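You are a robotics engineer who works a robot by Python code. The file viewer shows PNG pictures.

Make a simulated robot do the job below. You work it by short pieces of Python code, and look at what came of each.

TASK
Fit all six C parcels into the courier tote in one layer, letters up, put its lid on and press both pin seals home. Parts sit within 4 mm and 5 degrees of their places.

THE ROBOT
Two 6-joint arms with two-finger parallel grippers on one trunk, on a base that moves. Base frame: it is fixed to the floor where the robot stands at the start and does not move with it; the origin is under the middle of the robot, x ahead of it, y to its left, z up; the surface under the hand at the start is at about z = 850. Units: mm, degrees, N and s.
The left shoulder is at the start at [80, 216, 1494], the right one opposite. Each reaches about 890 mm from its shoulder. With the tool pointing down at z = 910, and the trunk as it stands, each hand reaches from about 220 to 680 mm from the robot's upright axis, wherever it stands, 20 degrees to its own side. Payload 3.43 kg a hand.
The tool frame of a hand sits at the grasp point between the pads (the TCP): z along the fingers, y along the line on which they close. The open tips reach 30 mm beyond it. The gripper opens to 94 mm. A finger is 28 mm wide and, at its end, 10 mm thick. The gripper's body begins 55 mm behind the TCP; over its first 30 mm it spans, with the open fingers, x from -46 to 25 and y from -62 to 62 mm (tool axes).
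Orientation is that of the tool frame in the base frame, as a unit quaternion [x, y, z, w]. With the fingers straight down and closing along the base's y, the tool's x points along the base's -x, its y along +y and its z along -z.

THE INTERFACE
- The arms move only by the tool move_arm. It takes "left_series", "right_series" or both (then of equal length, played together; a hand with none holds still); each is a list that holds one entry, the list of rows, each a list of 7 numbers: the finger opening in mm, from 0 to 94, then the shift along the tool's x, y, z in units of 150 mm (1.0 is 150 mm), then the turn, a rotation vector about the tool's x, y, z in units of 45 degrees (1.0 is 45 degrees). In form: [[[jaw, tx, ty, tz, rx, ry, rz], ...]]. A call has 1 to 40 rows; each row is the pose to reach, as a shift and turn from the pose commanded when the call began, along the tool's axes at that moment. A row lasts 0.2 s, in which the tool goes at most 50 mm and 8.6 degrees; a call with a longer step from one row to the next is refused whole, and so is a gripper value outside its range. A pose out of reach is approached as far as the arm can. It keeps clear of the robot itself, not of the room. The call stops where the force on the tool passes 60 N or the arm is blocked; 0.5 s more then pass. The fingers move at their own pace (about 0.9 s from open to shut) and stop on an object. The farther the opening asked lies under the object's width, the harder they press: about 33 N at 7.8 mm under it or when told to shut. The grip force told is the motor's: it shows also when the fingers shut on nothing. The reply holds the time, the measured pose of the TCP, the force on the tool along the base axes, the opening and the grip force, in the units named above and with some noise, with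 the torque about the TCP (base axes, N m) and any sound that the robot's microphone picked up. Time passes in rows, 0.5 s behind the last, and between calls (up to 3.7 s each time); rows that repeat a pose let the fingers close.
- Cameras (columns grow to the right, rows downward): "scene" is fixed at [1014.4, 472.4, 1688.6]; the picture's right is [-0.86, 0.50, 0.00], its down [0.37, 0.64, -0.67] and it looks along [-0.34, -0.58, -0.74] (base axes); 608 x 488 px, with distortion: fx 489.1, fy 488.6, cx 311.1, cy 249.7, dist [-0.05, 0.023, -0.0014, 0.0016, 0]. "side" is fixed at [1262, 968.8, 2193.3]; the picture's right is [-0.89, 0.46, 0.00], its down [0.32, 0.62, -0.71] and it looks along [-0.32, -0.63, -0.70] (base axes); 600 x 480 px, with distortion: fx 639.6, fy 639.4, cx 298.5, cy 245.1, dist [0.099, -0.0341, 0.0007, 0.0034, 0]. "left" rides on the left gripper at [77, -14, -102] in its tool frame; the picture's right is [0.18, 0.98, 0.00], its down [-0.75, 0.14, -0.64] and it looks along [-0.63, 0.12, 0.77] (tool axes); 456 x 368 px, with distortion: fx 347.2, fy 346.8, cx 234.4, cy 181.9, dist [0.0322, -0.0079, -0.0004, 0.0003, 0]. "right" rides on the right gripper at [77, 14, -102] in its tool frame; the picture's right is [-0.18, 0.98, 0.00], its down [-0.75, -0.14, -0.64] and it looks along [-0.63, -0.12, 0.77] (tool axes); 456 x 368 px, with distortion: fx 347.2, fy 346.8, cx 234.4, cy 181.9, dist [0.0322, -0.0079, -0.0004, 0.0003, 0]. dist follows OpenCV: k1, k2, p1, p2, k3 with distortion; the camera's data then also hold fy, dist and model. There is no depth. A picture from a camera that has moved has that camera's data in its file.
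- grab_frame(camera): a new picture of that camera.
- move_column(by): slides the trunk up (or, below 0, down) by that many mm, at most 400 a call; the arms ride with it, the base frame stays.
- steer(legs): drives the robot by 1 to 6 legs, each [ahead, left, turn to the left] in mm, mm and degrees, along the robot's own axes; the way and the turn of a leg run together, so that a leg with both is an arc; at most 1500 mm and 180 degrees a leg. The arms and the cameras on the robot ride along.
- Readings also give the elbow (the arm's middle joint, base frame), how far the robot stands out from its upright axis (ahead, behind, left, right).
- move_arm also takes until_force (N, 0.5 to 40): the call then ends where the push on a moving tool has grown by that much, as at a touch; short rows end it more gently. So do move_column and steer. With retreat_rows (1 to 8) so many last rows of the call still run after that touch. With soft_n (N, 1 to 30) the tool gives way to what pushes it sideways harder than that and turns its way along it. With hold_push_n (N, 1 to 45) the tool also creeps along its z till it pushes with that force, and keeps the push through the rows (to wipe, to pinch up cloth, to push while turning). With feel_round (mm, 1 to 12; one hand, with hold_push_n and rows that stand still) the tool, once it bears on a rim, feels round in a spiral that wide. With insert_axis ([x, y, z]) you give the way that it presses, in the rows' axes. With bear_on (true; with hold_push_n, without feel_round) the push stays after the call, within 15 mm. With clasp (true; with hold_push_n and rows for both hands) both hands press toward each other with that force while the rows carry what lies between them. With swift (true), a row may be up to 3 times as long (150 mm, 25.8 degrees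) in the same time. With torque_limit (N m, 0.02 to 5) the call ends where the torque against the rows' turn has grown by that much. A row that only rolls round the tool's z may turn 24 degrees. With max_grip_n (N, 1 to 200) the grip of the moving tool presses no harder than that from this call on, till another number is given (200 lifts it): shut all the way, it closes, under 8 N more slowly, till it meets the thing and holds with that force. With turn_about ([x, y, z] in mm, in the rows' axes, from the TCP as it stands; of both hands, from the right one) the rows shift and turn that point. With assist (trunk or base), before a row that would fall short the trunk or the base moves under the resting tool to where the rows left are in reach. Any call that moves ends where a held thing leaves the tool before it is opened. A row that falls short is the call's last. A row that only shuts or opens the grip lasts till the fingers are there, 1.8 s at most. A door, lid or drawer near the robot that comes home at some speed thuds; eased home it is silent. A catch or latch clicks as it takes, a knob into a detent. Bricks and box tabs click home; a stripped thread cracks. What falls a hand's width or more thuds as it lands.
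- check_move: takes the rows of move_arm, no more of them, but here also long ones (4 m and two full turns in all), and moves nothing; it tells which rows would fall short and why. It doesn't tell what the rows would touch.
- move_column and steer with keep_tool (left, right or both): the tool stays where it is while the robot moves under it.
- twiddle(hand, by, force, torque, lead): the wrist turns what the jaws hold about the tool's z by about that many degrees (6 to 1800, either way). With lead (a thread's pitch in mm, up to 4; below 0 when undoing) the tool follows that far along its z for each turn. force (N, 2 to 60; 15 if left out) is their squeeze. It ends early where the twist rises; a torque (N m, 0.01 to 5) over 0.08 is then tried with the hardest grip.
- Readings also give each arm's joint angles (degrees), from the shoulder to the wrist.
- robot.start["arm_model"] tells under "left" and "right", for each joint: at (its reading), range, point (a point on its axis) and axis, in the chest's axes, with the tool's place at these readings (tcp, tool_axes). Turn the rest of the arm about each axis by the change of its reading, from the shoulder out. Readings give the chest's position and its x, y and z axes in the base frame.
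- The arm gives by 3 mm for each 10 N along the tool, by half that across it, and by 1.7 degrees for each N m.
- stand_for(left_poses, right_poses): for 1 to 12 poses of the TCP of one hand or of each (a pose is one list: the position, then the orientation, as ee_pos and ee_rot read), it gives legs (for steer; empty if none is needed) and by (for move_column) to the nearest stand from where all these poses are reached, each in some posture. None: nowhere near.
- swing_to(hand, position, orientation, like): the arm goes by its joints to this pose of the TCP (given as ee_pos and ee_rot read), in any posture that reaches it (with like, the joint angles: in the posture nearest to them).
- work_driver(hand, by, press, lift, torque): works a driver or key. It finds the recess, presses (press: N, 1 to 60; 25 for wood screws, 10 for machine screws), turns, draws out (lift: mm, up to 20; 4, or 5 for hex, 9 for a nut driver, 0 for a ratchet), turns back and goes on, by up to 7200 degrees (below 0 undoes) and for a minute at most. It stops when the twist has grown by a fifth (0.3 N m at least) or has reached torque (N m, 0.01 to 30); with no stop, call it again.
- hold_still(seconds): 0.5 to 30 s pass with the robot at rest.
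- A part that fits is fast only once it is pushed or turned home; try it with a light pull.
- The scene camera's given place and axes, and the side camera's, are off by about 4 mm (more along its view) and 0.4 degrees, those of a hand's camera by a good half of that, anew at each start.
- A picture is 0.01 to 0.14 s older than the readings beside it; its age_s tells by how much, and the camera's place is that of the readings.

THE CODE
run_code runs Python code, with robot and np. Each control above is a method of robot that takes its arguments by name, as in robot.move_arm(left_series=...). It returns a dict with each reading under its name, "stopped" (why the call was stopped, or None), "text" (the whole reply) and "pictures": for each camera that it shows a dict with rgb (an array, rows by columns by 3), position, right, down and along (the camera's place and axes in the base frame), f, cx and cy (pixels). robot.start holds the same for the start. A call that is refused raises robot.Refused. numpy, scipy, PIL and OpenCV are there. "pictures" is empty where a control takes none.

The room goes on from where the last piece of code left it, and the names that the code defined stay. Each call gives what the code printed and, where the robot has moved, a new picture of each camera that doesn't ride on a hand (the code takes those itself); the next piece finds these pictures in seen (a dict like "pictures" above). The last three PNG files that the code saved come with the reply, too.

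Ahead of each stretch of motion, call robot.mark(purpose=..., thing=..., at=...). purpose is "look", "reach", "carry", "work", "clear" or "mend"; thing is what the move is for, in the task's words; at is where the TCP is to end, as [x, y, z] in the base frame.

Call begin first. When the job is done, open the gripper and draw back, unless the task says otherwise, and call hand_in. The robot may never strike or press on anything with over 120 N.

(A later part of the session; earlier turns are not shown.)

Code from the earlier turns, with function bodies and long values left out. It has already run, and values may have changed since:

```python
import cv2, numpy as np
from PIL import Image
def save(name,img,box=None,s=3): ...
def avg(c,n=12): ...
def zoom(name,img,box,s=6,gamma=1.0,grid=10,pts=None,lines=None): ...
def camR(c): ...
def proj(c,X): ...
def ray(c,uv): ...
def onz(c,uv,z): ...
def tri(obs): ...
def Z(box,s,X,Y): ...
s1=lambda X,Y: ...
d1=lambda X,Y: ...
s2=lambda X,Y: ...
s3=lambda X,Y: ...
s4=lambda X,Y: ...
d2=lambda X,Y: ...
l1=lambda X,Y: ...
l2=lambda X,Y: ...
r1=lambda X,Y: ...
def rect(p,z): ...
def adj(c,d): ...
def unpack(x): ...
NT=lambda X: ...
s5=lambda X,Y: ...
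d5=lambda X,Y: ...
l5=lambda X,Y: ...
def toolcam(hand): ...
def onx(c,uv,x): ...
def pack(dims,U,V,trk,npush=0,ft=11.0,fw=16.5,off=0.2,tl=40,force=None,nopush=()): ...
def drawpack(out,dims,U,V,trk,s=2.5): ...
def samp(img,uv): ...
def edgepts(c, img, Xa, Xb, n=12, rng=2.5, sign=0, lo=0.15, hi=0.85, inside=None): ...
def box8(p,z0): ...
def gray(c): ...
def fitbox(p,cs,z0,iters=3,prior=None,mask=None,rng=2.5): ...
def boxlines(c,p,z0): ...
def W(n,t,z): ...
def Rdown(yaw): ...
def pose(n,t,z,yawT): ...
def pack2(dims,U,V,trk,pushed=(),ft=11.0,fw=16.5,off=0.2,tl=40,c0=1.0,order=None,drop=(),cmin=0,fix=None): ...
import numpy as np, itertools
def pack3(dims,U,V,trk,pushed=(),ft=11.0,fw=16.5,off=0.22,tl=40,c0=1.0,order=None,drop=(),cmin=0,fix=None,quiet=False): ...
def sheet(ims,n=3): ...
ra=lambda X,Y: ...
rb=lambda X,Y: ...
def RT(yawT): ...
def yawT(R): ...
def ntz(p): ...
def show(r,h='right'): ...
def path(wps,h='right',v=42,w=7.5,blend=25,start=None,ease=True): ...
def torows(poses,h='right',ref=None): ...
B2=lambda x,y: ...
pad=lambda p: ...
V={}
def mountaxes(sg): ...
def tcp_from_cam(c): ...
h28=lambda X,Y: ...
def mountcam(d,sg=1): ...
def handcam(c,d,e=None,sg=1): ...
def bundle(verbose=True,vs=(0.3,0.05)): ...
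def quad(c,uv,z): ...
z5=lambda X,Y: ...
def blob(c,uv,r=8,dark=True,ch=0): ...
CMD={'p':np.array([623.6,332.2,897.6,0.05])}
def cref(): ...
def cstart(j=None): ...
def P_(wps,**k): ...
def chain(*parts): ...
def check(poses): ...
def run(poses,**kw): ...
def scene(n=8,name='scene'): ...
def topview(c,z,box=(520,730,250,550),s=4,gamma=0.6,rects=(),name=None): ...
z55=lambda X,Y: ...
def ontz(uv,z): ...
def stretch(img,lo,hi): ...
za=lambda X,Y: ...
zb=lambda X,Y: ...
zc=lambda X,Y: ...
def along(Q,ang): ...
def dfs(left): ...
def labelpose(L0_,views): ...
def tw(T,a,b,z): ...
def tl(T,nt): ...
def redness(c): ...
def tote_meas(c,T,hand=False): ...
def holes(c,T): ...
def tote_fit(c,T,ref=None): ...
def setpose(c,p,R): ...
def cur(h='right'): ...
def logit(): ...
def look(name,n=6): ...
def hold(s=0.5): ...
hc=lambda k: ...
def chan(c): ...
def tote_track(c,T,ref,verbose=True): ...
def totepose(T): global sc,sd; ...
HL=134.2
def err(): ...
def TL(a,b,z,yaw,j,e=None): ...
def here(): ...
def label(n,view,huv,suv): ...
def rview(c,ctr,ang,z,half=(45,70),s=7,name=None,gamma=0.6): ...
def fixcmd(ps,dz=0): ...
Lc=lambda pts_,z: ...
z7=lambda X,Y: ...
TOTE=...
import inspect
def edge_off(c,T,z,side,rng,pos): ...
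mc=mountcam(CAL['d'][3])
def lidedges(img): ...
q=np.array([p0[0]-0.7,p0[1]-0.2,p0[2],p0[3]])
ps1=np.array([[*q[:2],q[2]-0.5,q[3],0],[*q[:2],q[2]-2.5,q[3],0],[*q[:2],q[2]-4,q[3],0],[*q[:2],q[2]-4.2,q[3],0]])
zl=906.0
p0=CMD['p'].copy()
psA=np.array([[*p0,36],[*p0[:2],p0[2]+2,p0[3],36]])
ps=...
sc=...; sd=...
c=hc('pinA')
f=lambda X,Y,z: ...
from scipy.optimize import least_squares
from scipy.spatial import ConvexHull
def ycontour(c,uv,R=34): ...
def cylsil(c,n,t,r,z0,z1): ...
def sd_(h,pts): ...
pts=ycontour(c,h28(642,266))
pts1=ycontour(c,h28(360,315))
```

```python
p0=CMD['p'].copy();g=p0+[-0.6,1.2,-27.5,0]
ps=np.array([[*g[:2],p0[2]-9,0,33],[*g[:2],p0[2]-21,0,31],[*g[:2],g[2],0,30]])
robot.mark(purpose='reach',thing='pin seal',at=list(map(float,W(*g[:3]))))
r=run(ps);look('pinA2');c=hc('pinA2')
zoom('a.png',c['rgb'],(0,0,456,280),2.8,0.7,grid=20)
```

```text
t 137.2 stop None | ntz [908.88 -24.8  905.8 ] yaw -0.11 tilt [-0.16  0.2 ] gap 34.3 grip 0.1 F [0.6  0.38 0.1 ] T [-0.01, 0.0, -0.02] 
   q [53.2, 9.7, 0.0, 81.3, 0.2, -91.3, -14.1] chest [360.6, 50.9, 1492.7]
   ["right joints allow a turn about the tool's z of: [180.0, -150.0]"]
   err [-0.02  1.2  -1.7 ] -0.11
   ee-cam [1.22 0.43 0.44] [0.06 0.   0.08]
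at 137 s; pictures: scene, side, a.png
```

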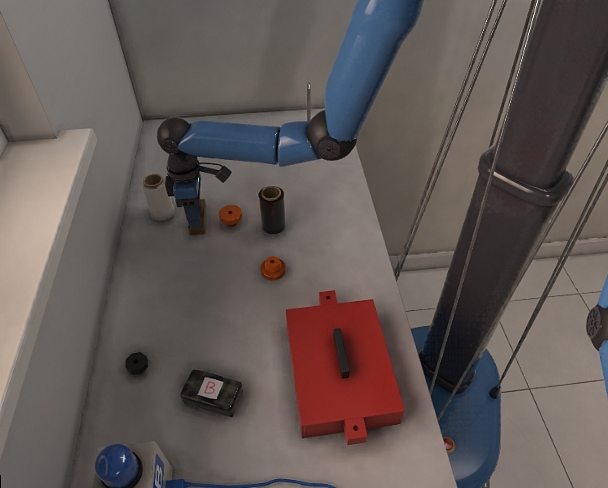

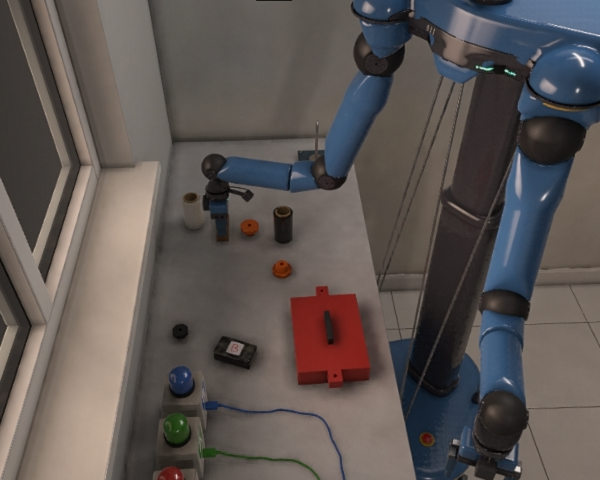

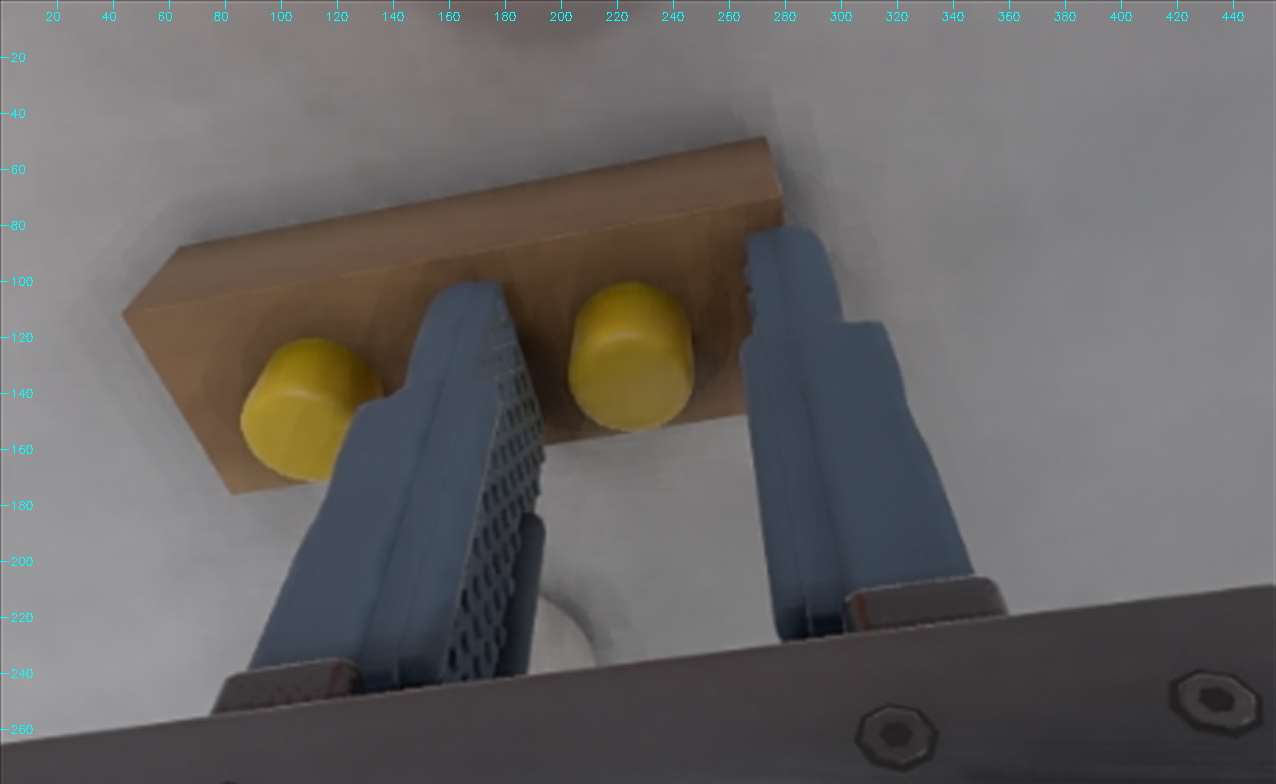

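```python
f=lambda X,Y,z:ntz(np.ravel(onz(c,h28(X,Y),z))).round(1)
print('foot',f(180,247,851.7),f(766,137,851.7))
for z in (869,872,875): print(z,'top',f(123,315,z),f(781,196,z),f(232,494,z))
def cylsilT(x,y,r,z0,z1):
    th=np.radians(np.arange(0,360,4));P_=np.array([[x+r*np.cos(a),y+r*np.sin(a),z] for z in (z0,z1) for a in th]);return ConvexHull(proj(mc,P_))
def ycontour(c,uv,R=34):
    I=c['rgb'].astype(np.float32);Y=(I[...,1]-I[...,2]);pts=[]
    for th in np.arange(0,360,6):
        rr=np.arange(4,R,.25);P_=uv+rr[:,None]*[np.cos(np.radians(th)),np.sin(np.radians(th))]
        v=samp(Y,P_);g=-(v[4:]-v[:-4]);k=g.argmax();pts.append([*P_[k+2],g[k]])
    return np.array(pts)
def fithead(k,uv,r=9.0):
    pts=ycontour(V[k],uv)
    s=least_squares(lambda x:sd_(cylsilT(x[0],x[1],r,x[2],x[3]),pts[:,:2]),[0.1,0.1,33,20],loss='soft_l1',f_scale=.3,x_scale=1,jac='3-point');return s.x.round(2),np.abs(s.fun).mean().round(2)
for r_ in (8.7,9.0): print(r_,fithead('pinA2',h28(631,358),r_),fithead('pinA',h28(642,266),r_))
```

```text
foot [891.  -99.8 851.7] [890.7  -1.1 851.7]
869 top [ 893.6 -103.8  869. ] [893.3  -0.7 869. ] [ 930.2 -103.8  869. ]
872 top [ 892.3 -101.7  872. ] [892.   -0.9 872. ] [ 928.1 -101.7  872. ]
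875 top [891.1 -99.7 875. ] [890.7  -1.  875. ] [926.  -99.6 875. ]
8.7 (array([ 0.29, -0.9 , 31.36, 18.46]), np.float64(0.23)) (array([ 1.53,  0.53, 58.24, 45.68]), np.float64(0.17))
9.0 (array([-2.24, -1.5 , 35.9 , 22.56]), np.float64(0.23)) (array([-0.96, -0.02, 50.72, 63.71]), np.float64(0.17))
at 137 s; pictures: none, as the robot has not moved
```

```python
p0=CMD['p'].copy();g=p0+[-0.4,-0.8,2.4,0]
ps=np.array([[*g,26],[*g,0],[*g,0]])
robot.mark(purpose='reach',thing='pin seal',at=list(map(float,W(*g[:3]))))
r=run(ps);look('pinA3');c=hc('pinA3')
zoom('a.png',c['rgb'],(0,0,456,280),2.8,0.7,grid=20)
```

```text
t 138.3 stop None | ntz [910.01 -25.61 907.7 ] yaw -0.11 tilt [-0.16  0.2 ] gap 16.2 grip 32.9 F [-0.18  0.9   0.1 ] T [0.0, -0.01, -0.02] 
   q [53.3, 9.6, 0.0, 81.7, 0.2, -91.6, -14.2] chest [360.6, 51.0, 1492.7]
   ["right joints allow a turn about the tool's z of: [180.0, -150.0]"]
   err [ 1.51  1.19 -2.2 ] -0.11
   ee-cam [-2.29  0.27 -1.11] [ 0.02  0.05 -0.03]
at 138 s; pictures: scene, side, a.png
```

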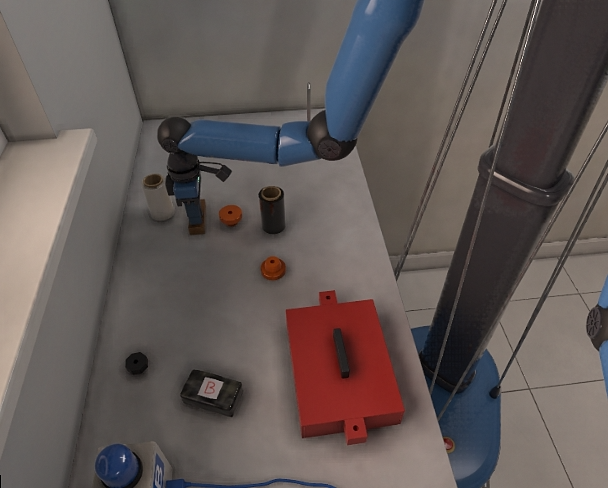

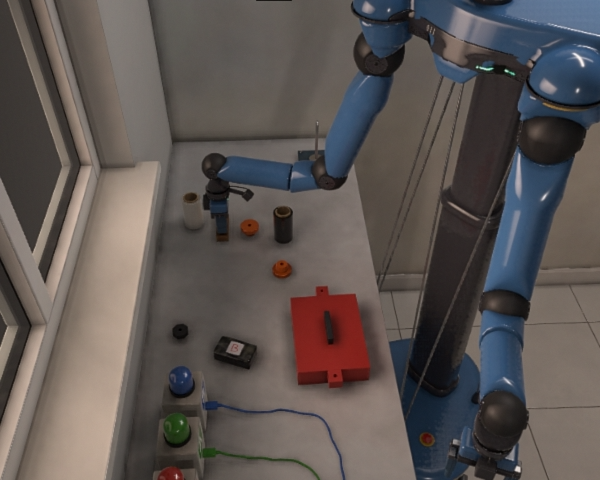

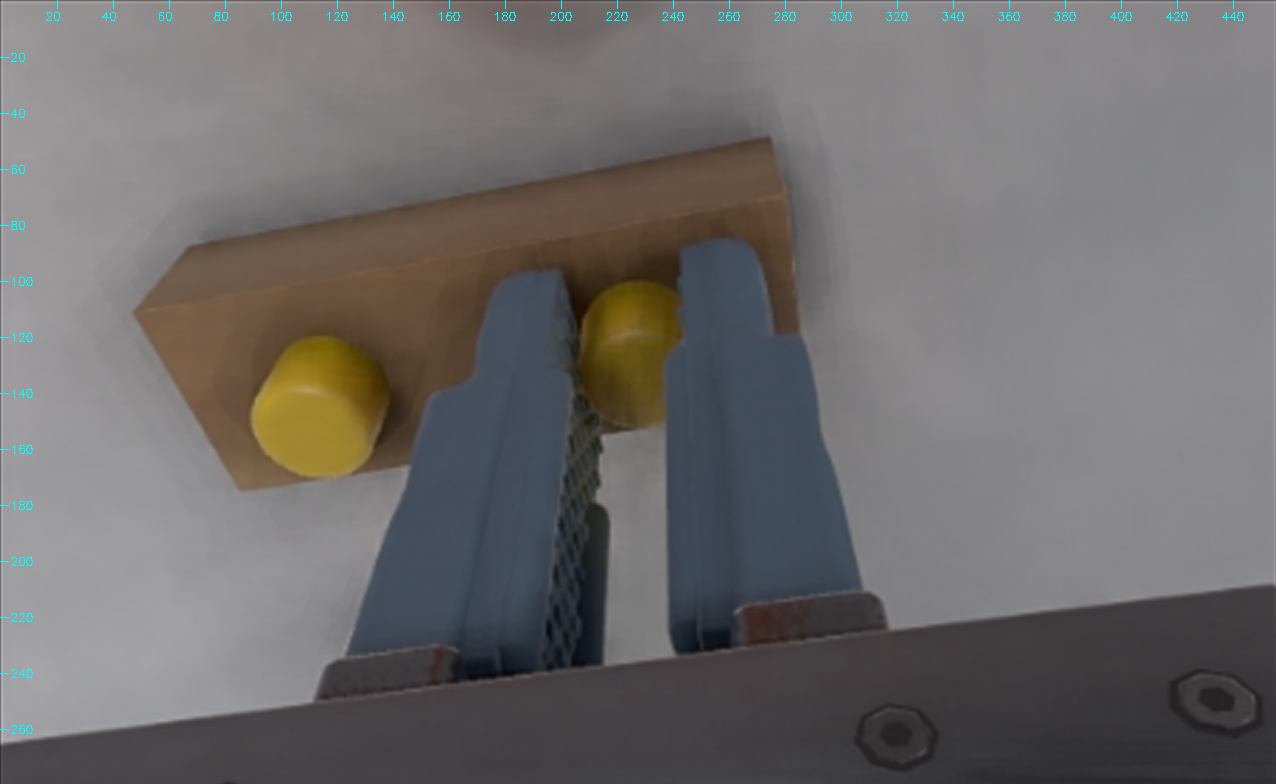

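```python
g3=lambda X,Y,z:np.ravel(onz(mc,h28(X,Y),z)).round(1)
for z in (31,33,35): print(z,g3(134,313,z),g3(785,195,z),g3(241,491,z))
print('before',g3(123,315,30.8),g3(781,196,30.8),g3(232,494,30.8))
p0=CMD['p'].copy();e=np.array([0.8,1.0,-0.5,0]);hv=TL(0,HL,973,0,0,e)
ps=chain(('r',[[*p0[:2],p0[2]+6,0,0],[*p0[:2],p0[2]+18,0,0]]),('p',[(p0[0],p0[1],990,0,0),(790,270,1000,1,0),(hv[0],hv[1],992,hv[3],0),hv],dict(blend=[35,120,12],v=44)))
print(np.round(ps,1))
if check(ps):
    robot.mark(purpose='carry',thing='pin seal',at=list(map(float,W(*hv[:3]))))
    r=run(ps);print(here())
    sc=scene();sd=scene(8,'side');look('pinA4');c=hc('pinA4')
    zoom('a.png',c['rgb'],(0,0,456,280),2.8,0.7,grid=20)
    zoom('b.png',sc['rgb'],(320,380,400,450),12,0.6,grid=10)
    zoom('c.png',sd['rgb'],(305,335,365,395),14,0.6,grid=10)
```

```text
31 [ 17.5 -73.5  31. ] [18.1 24.2 31. ] [-17.4 -73.5  31. ]
33 [ 16.6 -74.9  33. ] [17.2 24.3 33. ] [-18.7 -74.9  33. ]
35 [ 15.7 -76.3  35. ] [16.4 24.4 35. ] [-20.1 -76.2  35. ]
before [ 17.5 -75.2  30.8] [18.1 23.6 30.8] [-17.6 -75.2  30.8]
[[908.5 -26.8 915.9   0.    0. ]
 [908.5 -26.8 927.9   0.    0. ]
 [908.5 -26.8 952.    0.    0. ]
 [901.8  -9.9 988.    0.1   0. ]
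 [885.7  30.4 991.9   0.2   0. ]
 [869.4  71.  993.3   0.3   0. ]
 [853.2 111.7 994.7   0.5   0. ]
 [837.  152.3 996.    0.6   0. ]
 [820.2 192.7 997.2   0.7   0. ]
 [802.1 232.6 998.    0.9   0. ]
 [782.6 271.8 998.3   1.    0. ]
 [761.8 310.3 998.1   1.1   0. ]
 [739.7 348.1 997.5   1.2   0. ]
 [716.3 385.1 996.5   1.3   0. ]
 [692.7 422.  995.3   1.4   0. ]
 [669.1 458.9 994.2   1.5   0. ]
 [645.6 495.8 993.    1.6   0. ]
 [624.9 528.1 988.5   1.6   0. ]
 [624.  529.5 973.5   1.6   0. ]]
19 every row is in reach
t 142.6 stop None | ntz [624.59 531.09 971.  ] yaw 1.53 tilt [-0.19  0.31] gap 16.2 grip 32.9 F [-0.84  0.17 -0.7 ] T [0.02, 0.01, -0.02] 
   q [-36.5, 18.6, 0.0, 80.7, 0.1, -99.0, 74.2] chest [361.7, 50.8, 1493.4]
   ["right joints allow a turn about the tool's z of: [90.0, -240.0]"]
   err [ 0.64  1.57 -2.5 ] -0.12
[ -0.15 134.77 971.    -0.12]
   ee-cam [-0.76 -0.67 -0.33] [-0.08  0.13 -0.13]
at 143 s; pictures: scene, side, a.png, b.png, c.png
```

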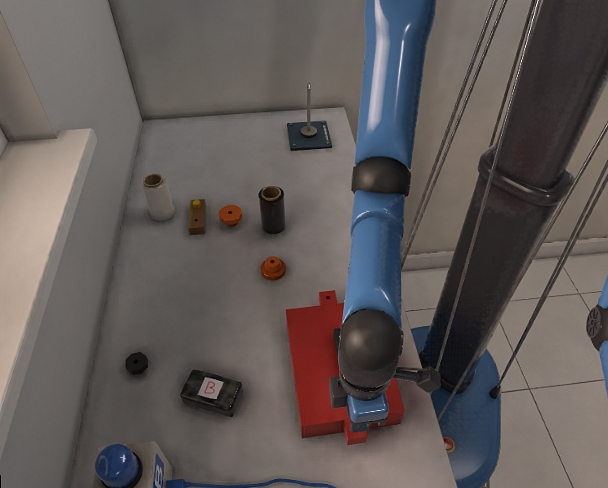

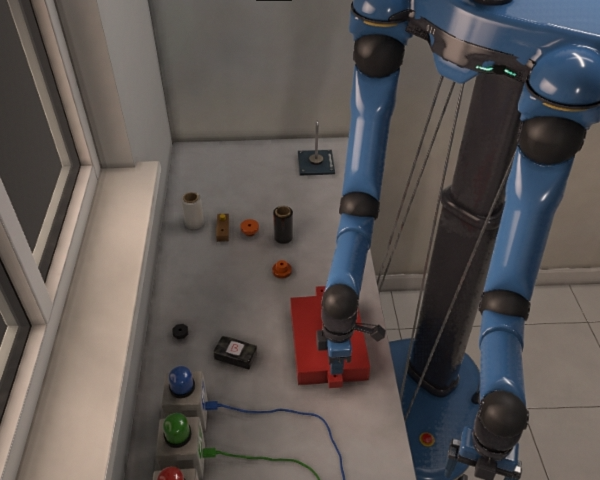

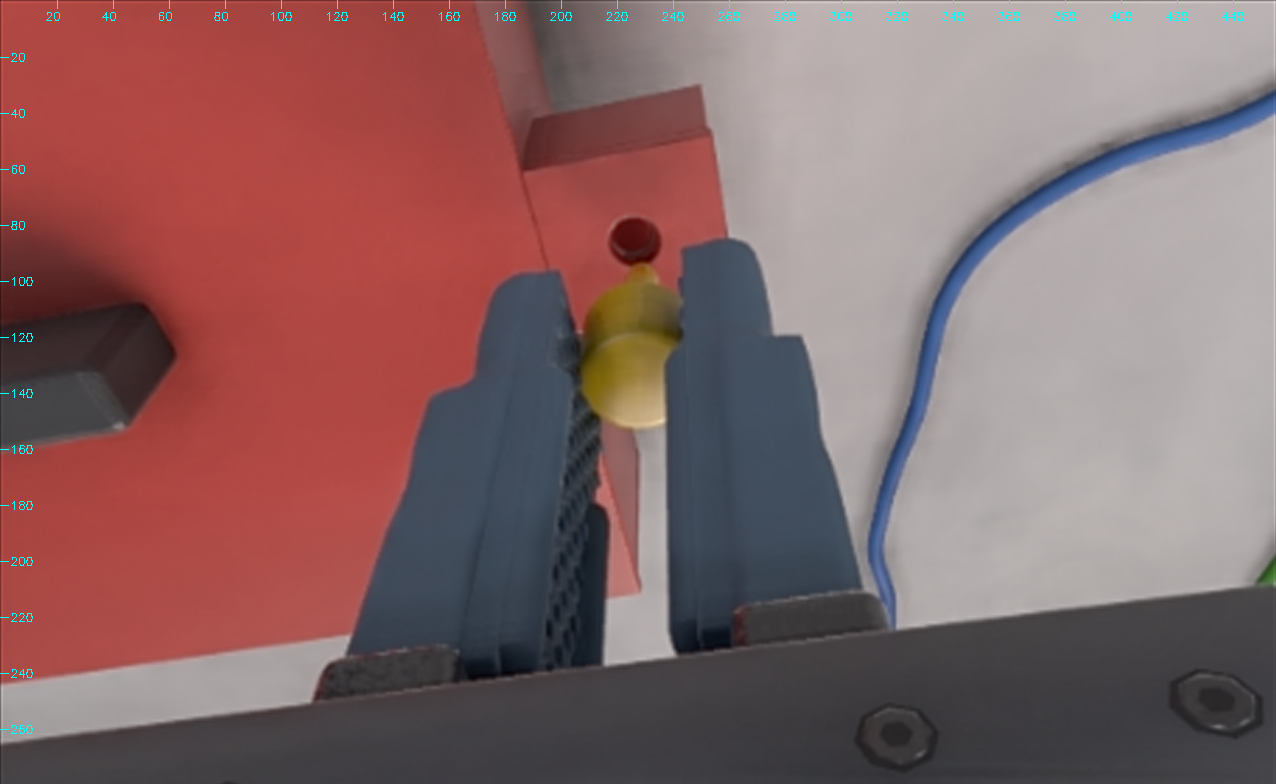

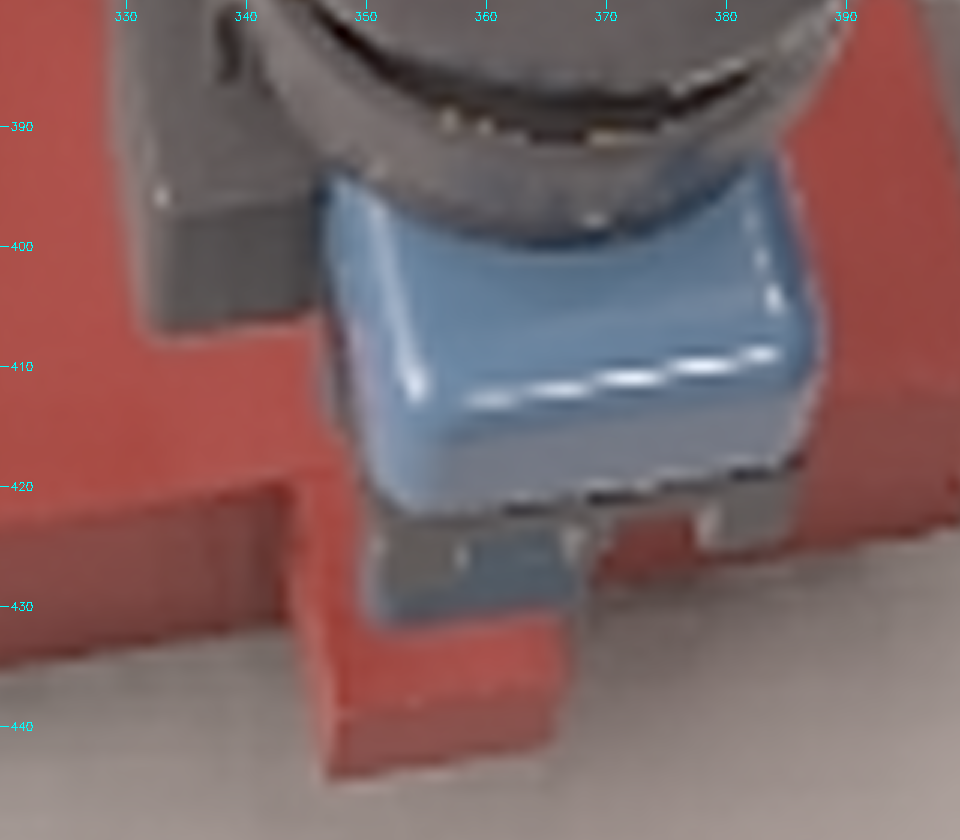

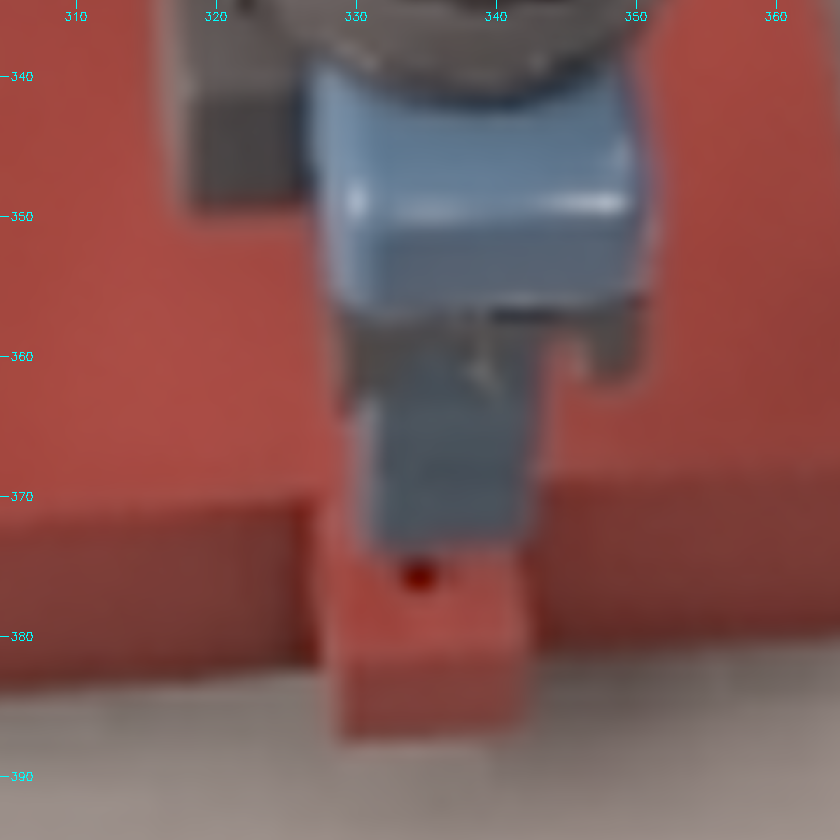

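```python
zoom('a.png',c['rgb'],(200,65,260,125),16,0.6,grid=5)
def circ(k,uv,R=14,z=65):
    I=V[k]['rgb'][...,0].astype(np.float32);pts=[]
    for th in np.arange(0,360,8):
        rr=np.arange(5,R,.2);P_=uv+rr[:,None]*[np.cos(np.radians(th)),np.sin(np.radians(th))]
        v=samp(I,P_);g=(v[4:]-v[:-4]);pts.append(P_[g.argmax()+2])
    Q=np.array([np.ravel(onz(mc,p,z))[:2] for p in pts])
    s=least_squares(lambda x:np.linalg.norm(Q-x[:2],axis=1)-x[2],[*Q.mean(0),4.5],loss='cauchy',f_scale=.15);return s.x.round(2)
for z in (64,65,66): print(z,circ('pinA4',h28(635,240),z=z))
for z in (64,65,66): print(z,'ear',g3(524,172,z),g3(711,130,z),'handle foot',g3(143,302,z),g3(177,356,z))
for z in (48,51,54): print('tip',z,np.ravel(onz(mc,np.array([229.,97.5]),z)).round(2))
pts=ycontour(V['pinA4'],h28(635,358));pts=pts[(pts[:,0]<237)&~((pts[:,1]<104)&(pts[:,0]>222))]
s=least_squares(lambda x:sd_(cylsilT(x[0],x[1],8.68,x[2],x[2]-12.9),pts[:,:2]),[0.1,0.1,33],loss='cauchy',f_scale=.3,jac='3-point');print(s.x,np.abs(s.fun).mean())
for z0 in (32.5,33.3,34):
    s=least_squares(lambda x:sd_(cylsilT(x[0],x[1],8.68,z0,z0-12.9),pts[:,:2]),[0.1,0.1],loss='cauchy',f_scale=.3,jac='3-point');print(z0,s.x,np.abs(s.fun).mean())
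```

```text
64 [ 0.47 -1.19  4.66]
65 [ 0.02 -1.3   4.68]
66 [-0.42 -1.41  4.71]
64 ear [ 16.2 -17.2  64. ] [17.3 15.1 64. ] handle foot [  5.1 -93.4  64. ] [ -6.7 -93.   64. ]
65 ear [ 15.9 -17.4  65. ] [17.  15.1 65. ] handle foot [  4.7 -94.   65. ] [ -7.2 -93.6  65. ]
66 ear [ 15.5 -17.6  66. ] [16.7 15.1 66. ] handle foot [  4.3 -94.7  66. ] [ -7.7 -94.3  66. ]
tip 48 [ 1.92  0.66 48.  ]
tip 51 [ 0.46  0.34 51.  ]
tip 54 [-0.99  0.01 54.  ]
[ 1.22  0.78 29.89] 3.4192872558200995
32.5 [-0.5   0.22] 3.338190091163149
33.3 [-1.06  0.06] 3.3175564756936526
34 [-1.53 -0.09] 3.302597317961258
at 143 s; pictures: a.png
```

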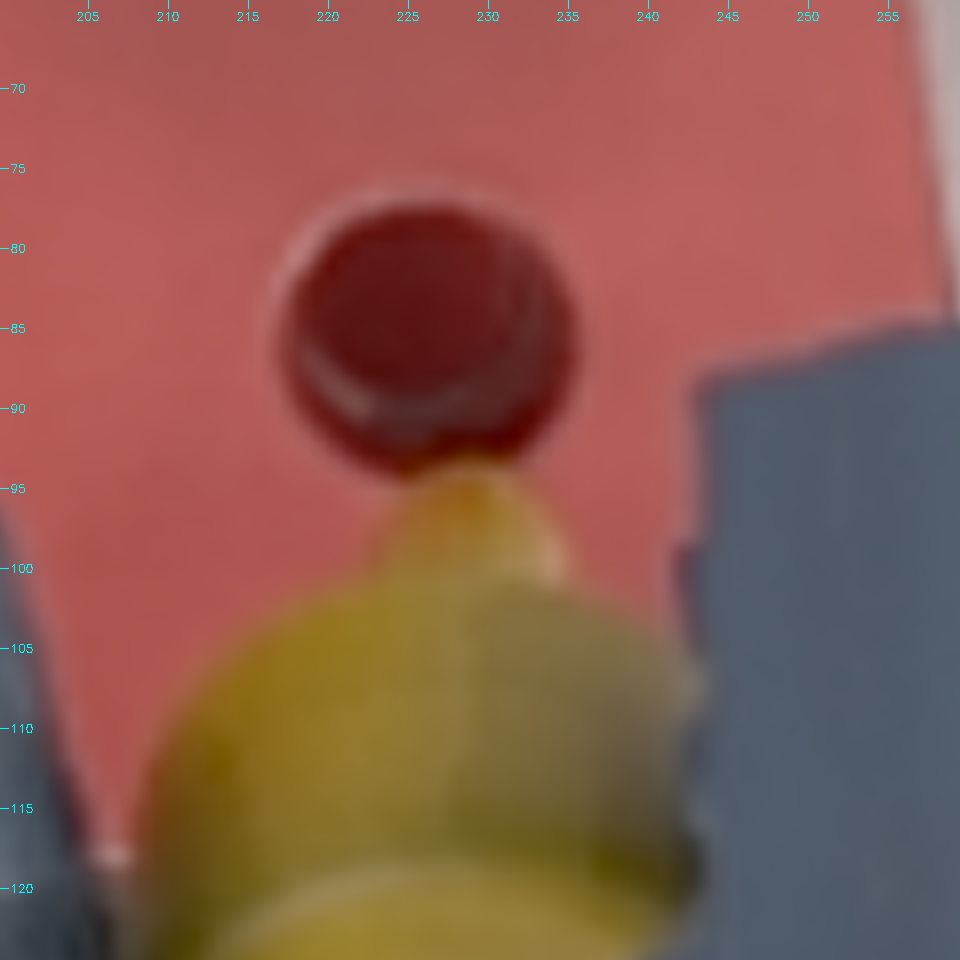

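```python
p0=CMD['p'].copy();dn=NT(tw(TOTE,-0.6,-1.9,0))[0]-NT(tw(TOTE,0,0,0))[0];g=p0+[*dn,0,0.1];ZH=p0[2]-32.5
ps=np.array([[*g[:2],p0[2]-d,g[3],0] for d in (3.5,8,12,16,20,23,26,28.5,31,33)])
robot.mark(purpose='carry',thing='pin seal',at=list(map(float,W(*TL(0,HL,938.5,0,0)[:3]))))
r=run(ps,until_force=7);print(here())
sc=scene();sd=scene(8,'side');look('pinA5');c=hc('pinA5')
zoom('a.png',c['rgb'],(0,0,456,280),2.8,0.7,grid=20)
```

```text
t 145.6 stop stopped in row 10 (right hand): the force on the tool changed by as much as was asked; the commanded pose now lies on the row's line, as far along as the tool got | ntz [622.23 529.49 942.  ] yaw 1.53 tilt [-0.3   0.28] gap 16.2 grip 32.7 F [-3.16  0.46  1.3 ] T [-0.01, 0.09, 0.0] 
   q [-36.5, 18.2, 0.0, 75.9, 0.2, -94.0, 74.2] chest [360.4, 51.7, 1493.5]
   ["right joints allow a turn about the tool's z of: [90.0, -240.0]", 'heard: snap', "stopped in row 10 (right hand): the force on the tool changed by as much as was asked; the commanded pose now lies on the row's line, as far along as the tool got"]
[ -2.55 133.25 942.    -0.12]
   ee-cam [ 0.95 -0.86 -0.37] [-0.09  0.2  -0.08]
at 146 s; pictures: scene, side, a.png
```

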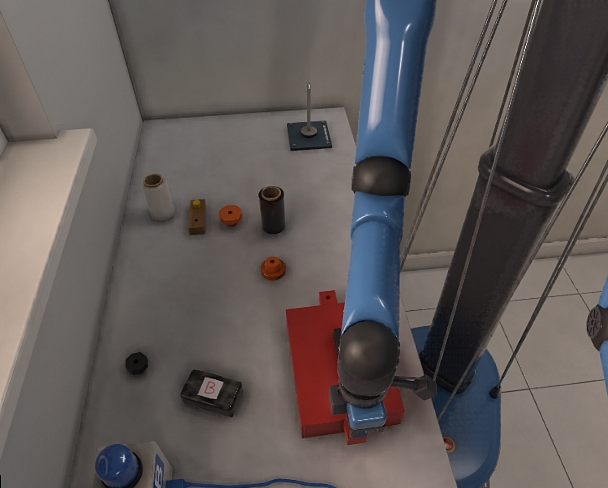

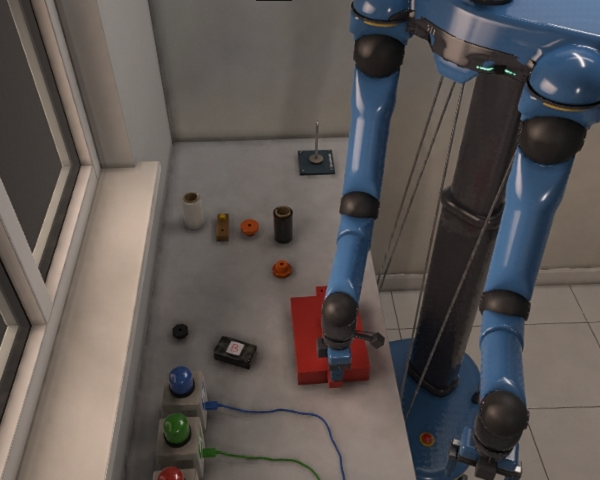

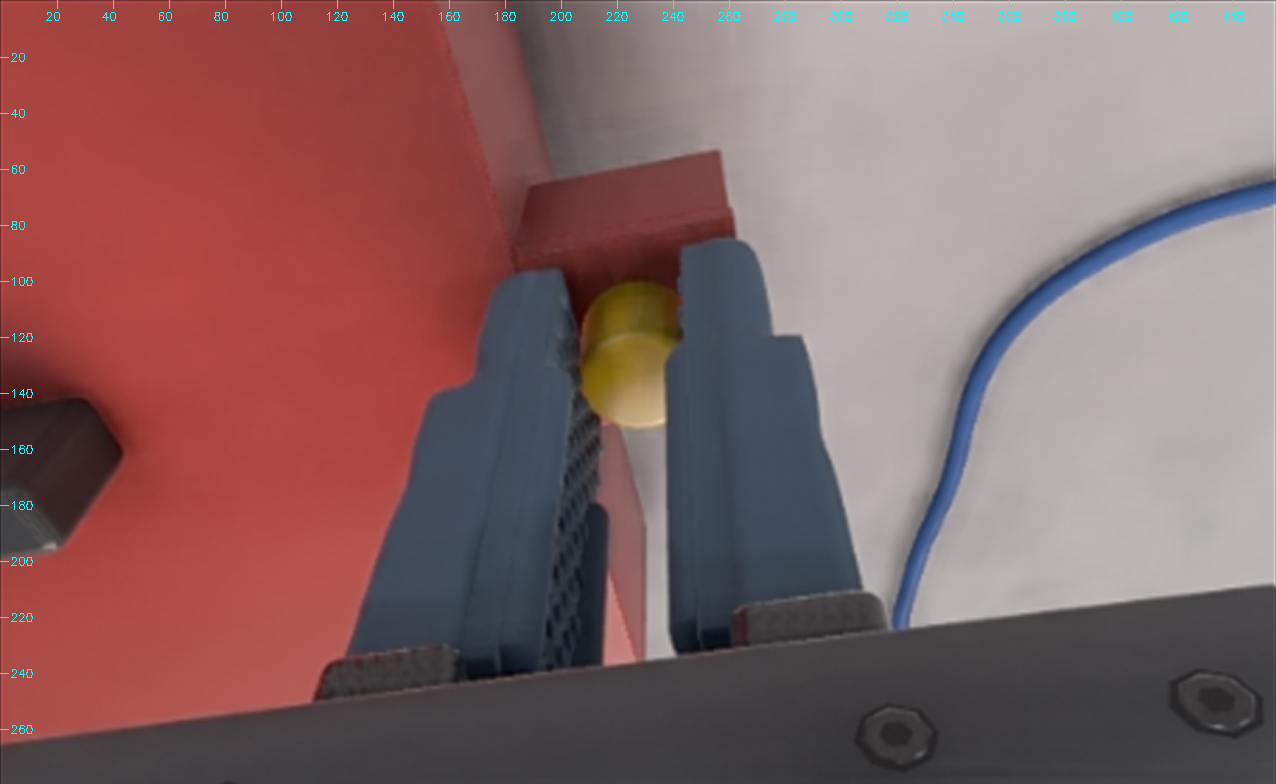

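```python
print(r['text'][-700:])
for z in (32,34,36,38): print(z,'ear',g3(514,268,z),g3(735,218,z),'handle foot',g3(80,398,z),g3(124,453,z))
zoom('a.png',c['rgb'],(170,40,280,165),8,0.55,grid=10)
zoom('b.png',sd['rgb'],(305,335,365,395),14,0.6,grid=10)
a=V['pinA4']['rgb'][95:160,200:250];b=V['pinA5']['rgb'][95:160,200:250]
Image.fromarray(np.clip(255*(np.clip(np.hstack([a,b]),0,255)/255)**0.6,0,255).astype(np.uint8)).resize((1200,780),Image.BICUBIC).save('c.png')
```

```text
t_force: [-2.7, 1.7, 1.3]
right_torque: [-0.01, 0.09, 0.0]
right_finger_gap: 16.2
right_finger_force: 32.7
right_joint angles: [-36.5, 18.2, 0.0, 75.9, 0.2, -94.0, 74.2]
right_elbow: [588.0, -21.2, 1159.3]
right joints allow a turn about the tool's z of: [90.0, -240.0]
trunk travel left (down, up): [-825.0, 15.0]
robot x, y, heading: [360.7, 50.8, 15.4]
stands out: [519.0, 381.0, 512.0, 331.0]
chest position: [360.4, 51.7, 1493.5]
chest axes: [[0.9653, 0.2611, 0.0002], [-0.2611, 0.9653, -0.0004], [-0.0003, 0.0003, 1.0]]
heard: snap
stopped in row 10 (right hand): the force on the tool changed by as much as was asked; the commanded pose now lies on the row's line, as far along as the tool got
32 ear [ 14.  -15.9  32. ] [15.7 17.  32. ] handle foot [  4.5 -90.7  32. ] [ -6.9 -89.6  32. ]
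34 ear [ 13.1 -16.4  34. ] [14.8 17.  34. ] handle foot [  3.5 -92.3  34. ] [ -8.1 -91.2  34. ]
36 ear [ 12.2 -16.9  36. ] [13.9 17.  36. ] handle foot [  2.4 -93.9  36. ] [ -9.3 -92.8  36. ]
38 ear [ 11.3 -17.4  38. ] [13. 17. 38.] handle foot [  1.4 -95.5  38. ] [-10.5 -94.4  38. ]
at 146 s; pictures: a.png, b.png, c.png
```

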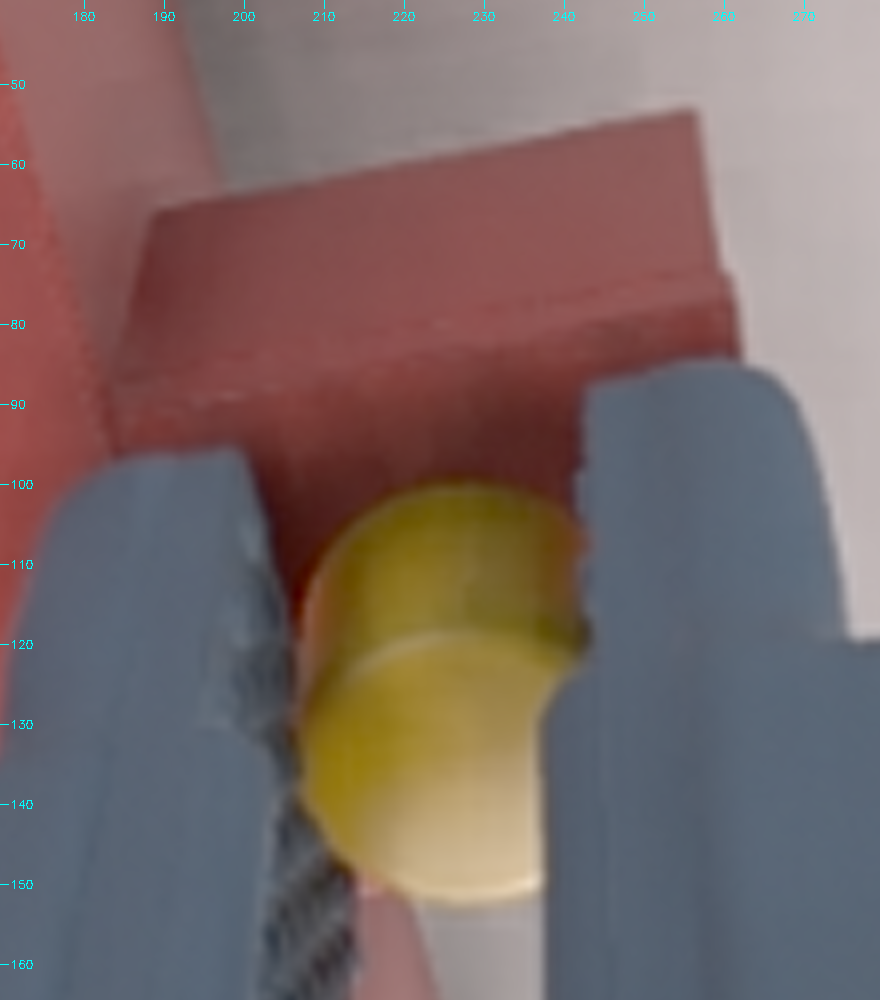

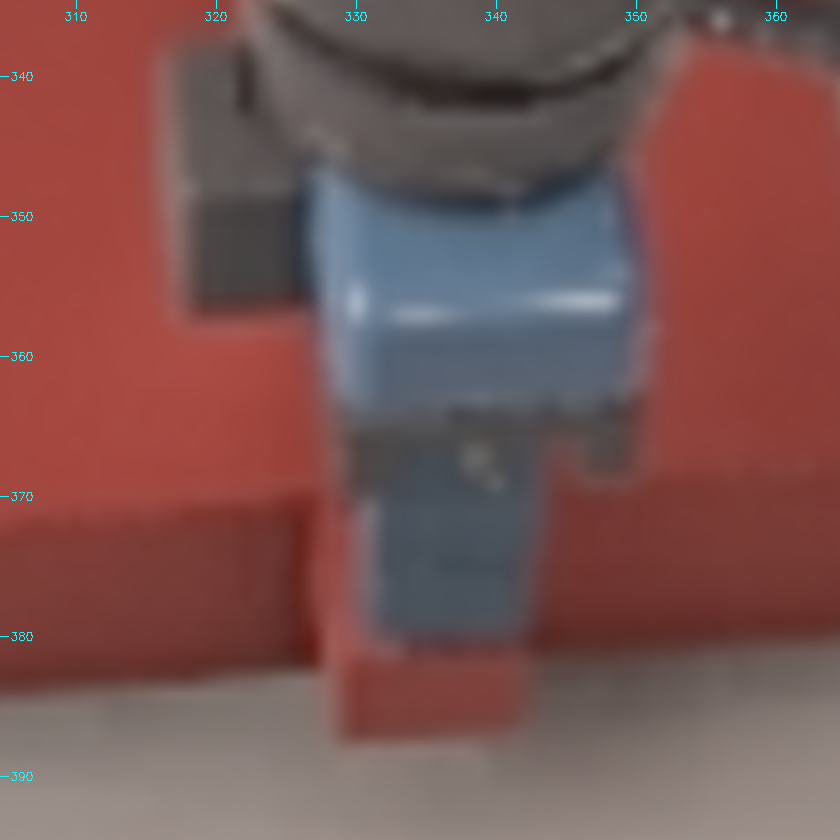

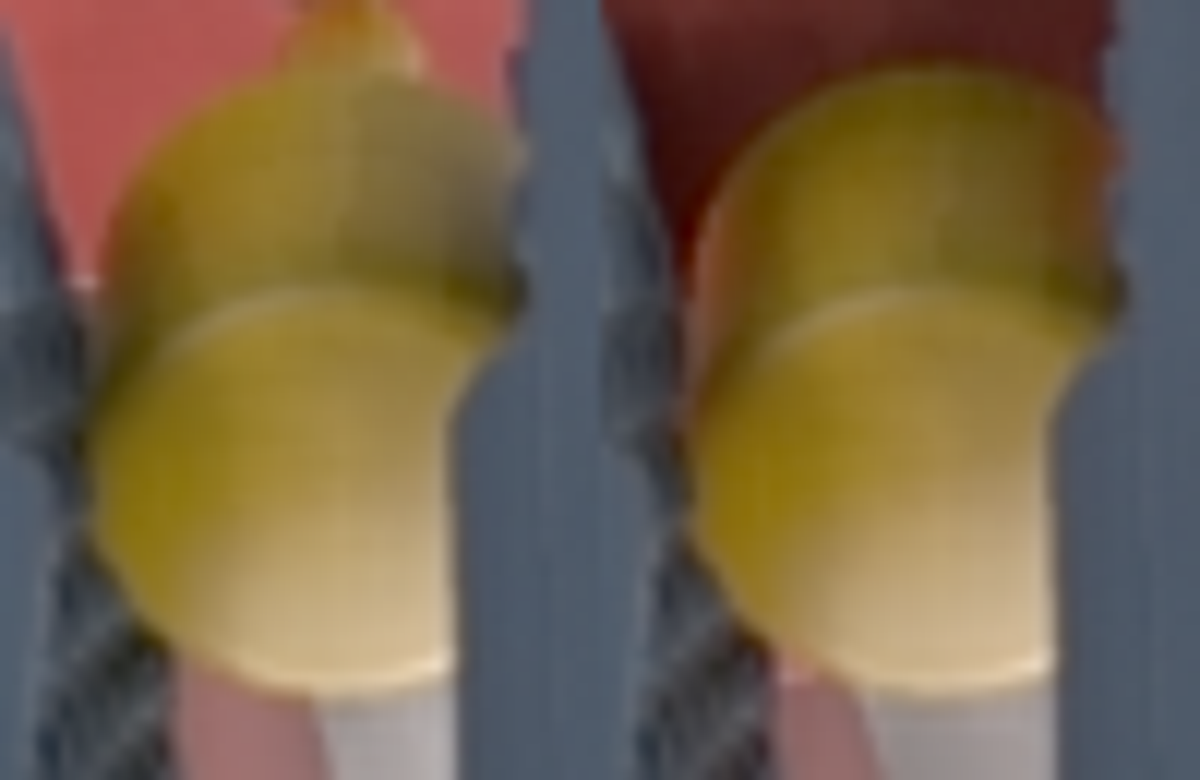

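```python
fixcmd(ps,0.5);p0=CMD['p'].copy()
ps=np.array([[*p0[:2],p0[2]-d,p0[3],0] for d in (1.5,3,4.5,6,7)])
robot.mark(purpose='work',thing='pin seal',at=list(map(float,W(*TL(0,HL,940,0,0)[:3]))))
r=run(ps,until_force=14);print(here())
look('pinA6');c=hc('pinA6')
zoom('a.png',c['rgb'],(0,0,456,280),2.8,0.7,grid=20)
def lk(k0,k1,pts):
    g=lambda k:np.clip(V[k]['rgb'].mean(2)*1.3,0,255).astype(np.uint8)
    p=np.array([h28(*q) for q in pts],np.float32).reshape(-1,1,2);q,st,_=cv2.calcOpticalFlowPyrLK(g(k0),g(k1),p,None,winSize=(15,15),maxLevel=1);return (q-p).reshape(-1,2).round(2)
print(lk('pinA5','pinA6',[(720,152),(80,398),(124,453),(635,285),(635,425),(1100,228)]))
```

```text
t 146.8 stop None | ntz [622.27 529.4  941.9 ] yaw 1.30 tilt [-0.3   0.29] gap 16.2 grip 32.9 F [-4.39  1.01 13.8 ] T [0.04, 0.13, -0.02] 
   q [-36.4, 18.3, 0.0, 75.6, 0.4, -93.7, 74.1] chest [358.8, 52.3, 1494.1]
   ["right joints allow a turn about the tool's z of: [90.0, -240.0]"]
   err [-1.14  1.8   6.4 ] -0.44
[ -2.51 133.16 941.9   -0.34]
   ee-cam [ 0.7  -0.45 -0.67] [0.03 0.07 0.07]
[[-0.18  0.03]
 [-0.14  0.6 ]
 [-0.21  0.45]
 [-0.03  0.19]
 [ 0.04  0.03]
 [ 0.03 -0.67]]
at 147 s; pictures: scene, side, a.png
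```

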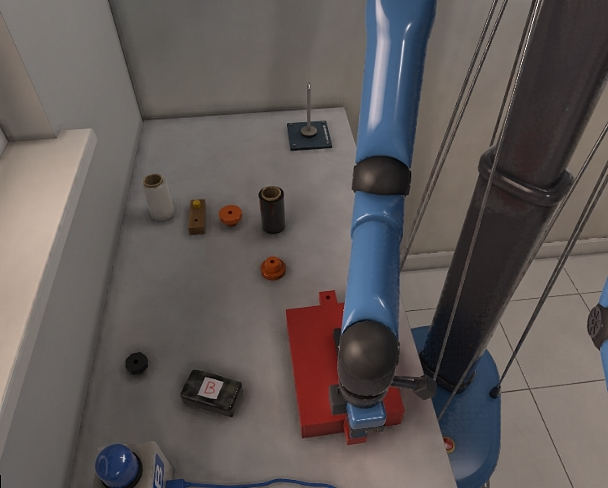

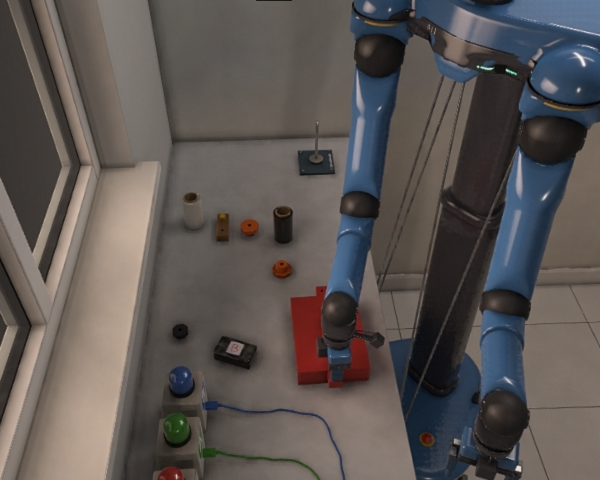

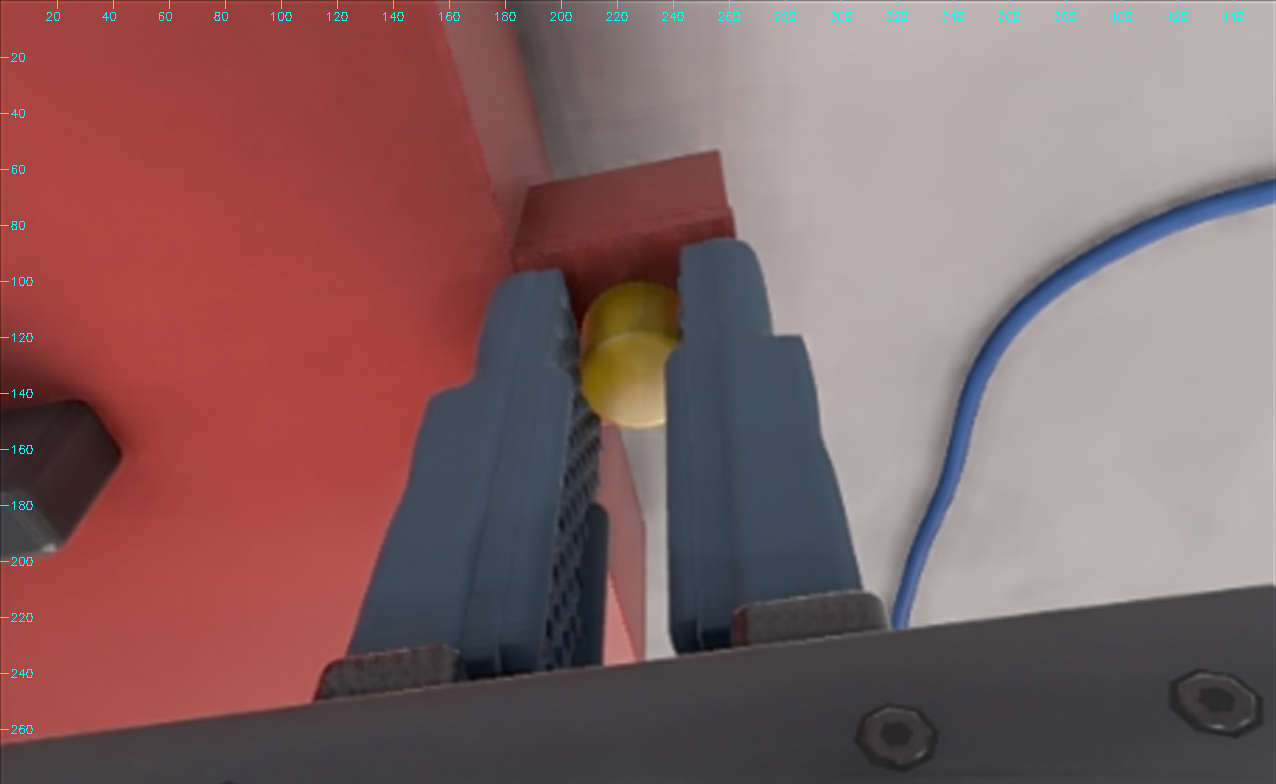

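```python
p0=CMD['p'].copy()
ps=np.array([[p0[0]-0.5,p0[1],p0[2]+d,p0[3],0] for d in (5,9.5)])
robot.mark(purpose='work',thing='pin seal',at=list(map(float,W(*TL(0,HL,942,0,0)[:3]))))
r=run(ps);print(here())
look('pinA7');print(lk('pinA5','pinA7',[(720,152),(80,398),(124,453),(635,285),(635,425),(1100,228)]))
```

```text
t 147.7 stop None | ntz [625.47 529.84 943.3 ] yaw 1.53 tilt [-0.27  0.17] gap 16.2 grip 33.1 F [ 0.5  1.1 -5.2] T [0.1, -0.03, -0.12] 
   q [-36.4, 18.1, 0.0, 76.2, 0.3, -94.2, 73.9] chest [361.5, 52.9, 1492.5]
   ["right joints allow a turn about the tool's z of: [90.0, -240.0]"]
   err [ 2.56  2.23 -1.7 ] -0.22
[  0.7  133.5  943.3   -0.12]
   ee-cam [-1.93  1.79 -1.73] [-0.03 -0.02 -0.1 ]
[[ 0.31  0.23]
 [-0.86 -1.4 ]
 [-0.66 -0.99]
 [ 0.01  0.01]
 [-0.13 -0.  ]
 [-2.   -1.04]]
at 148 s; pictures: scene, side
```

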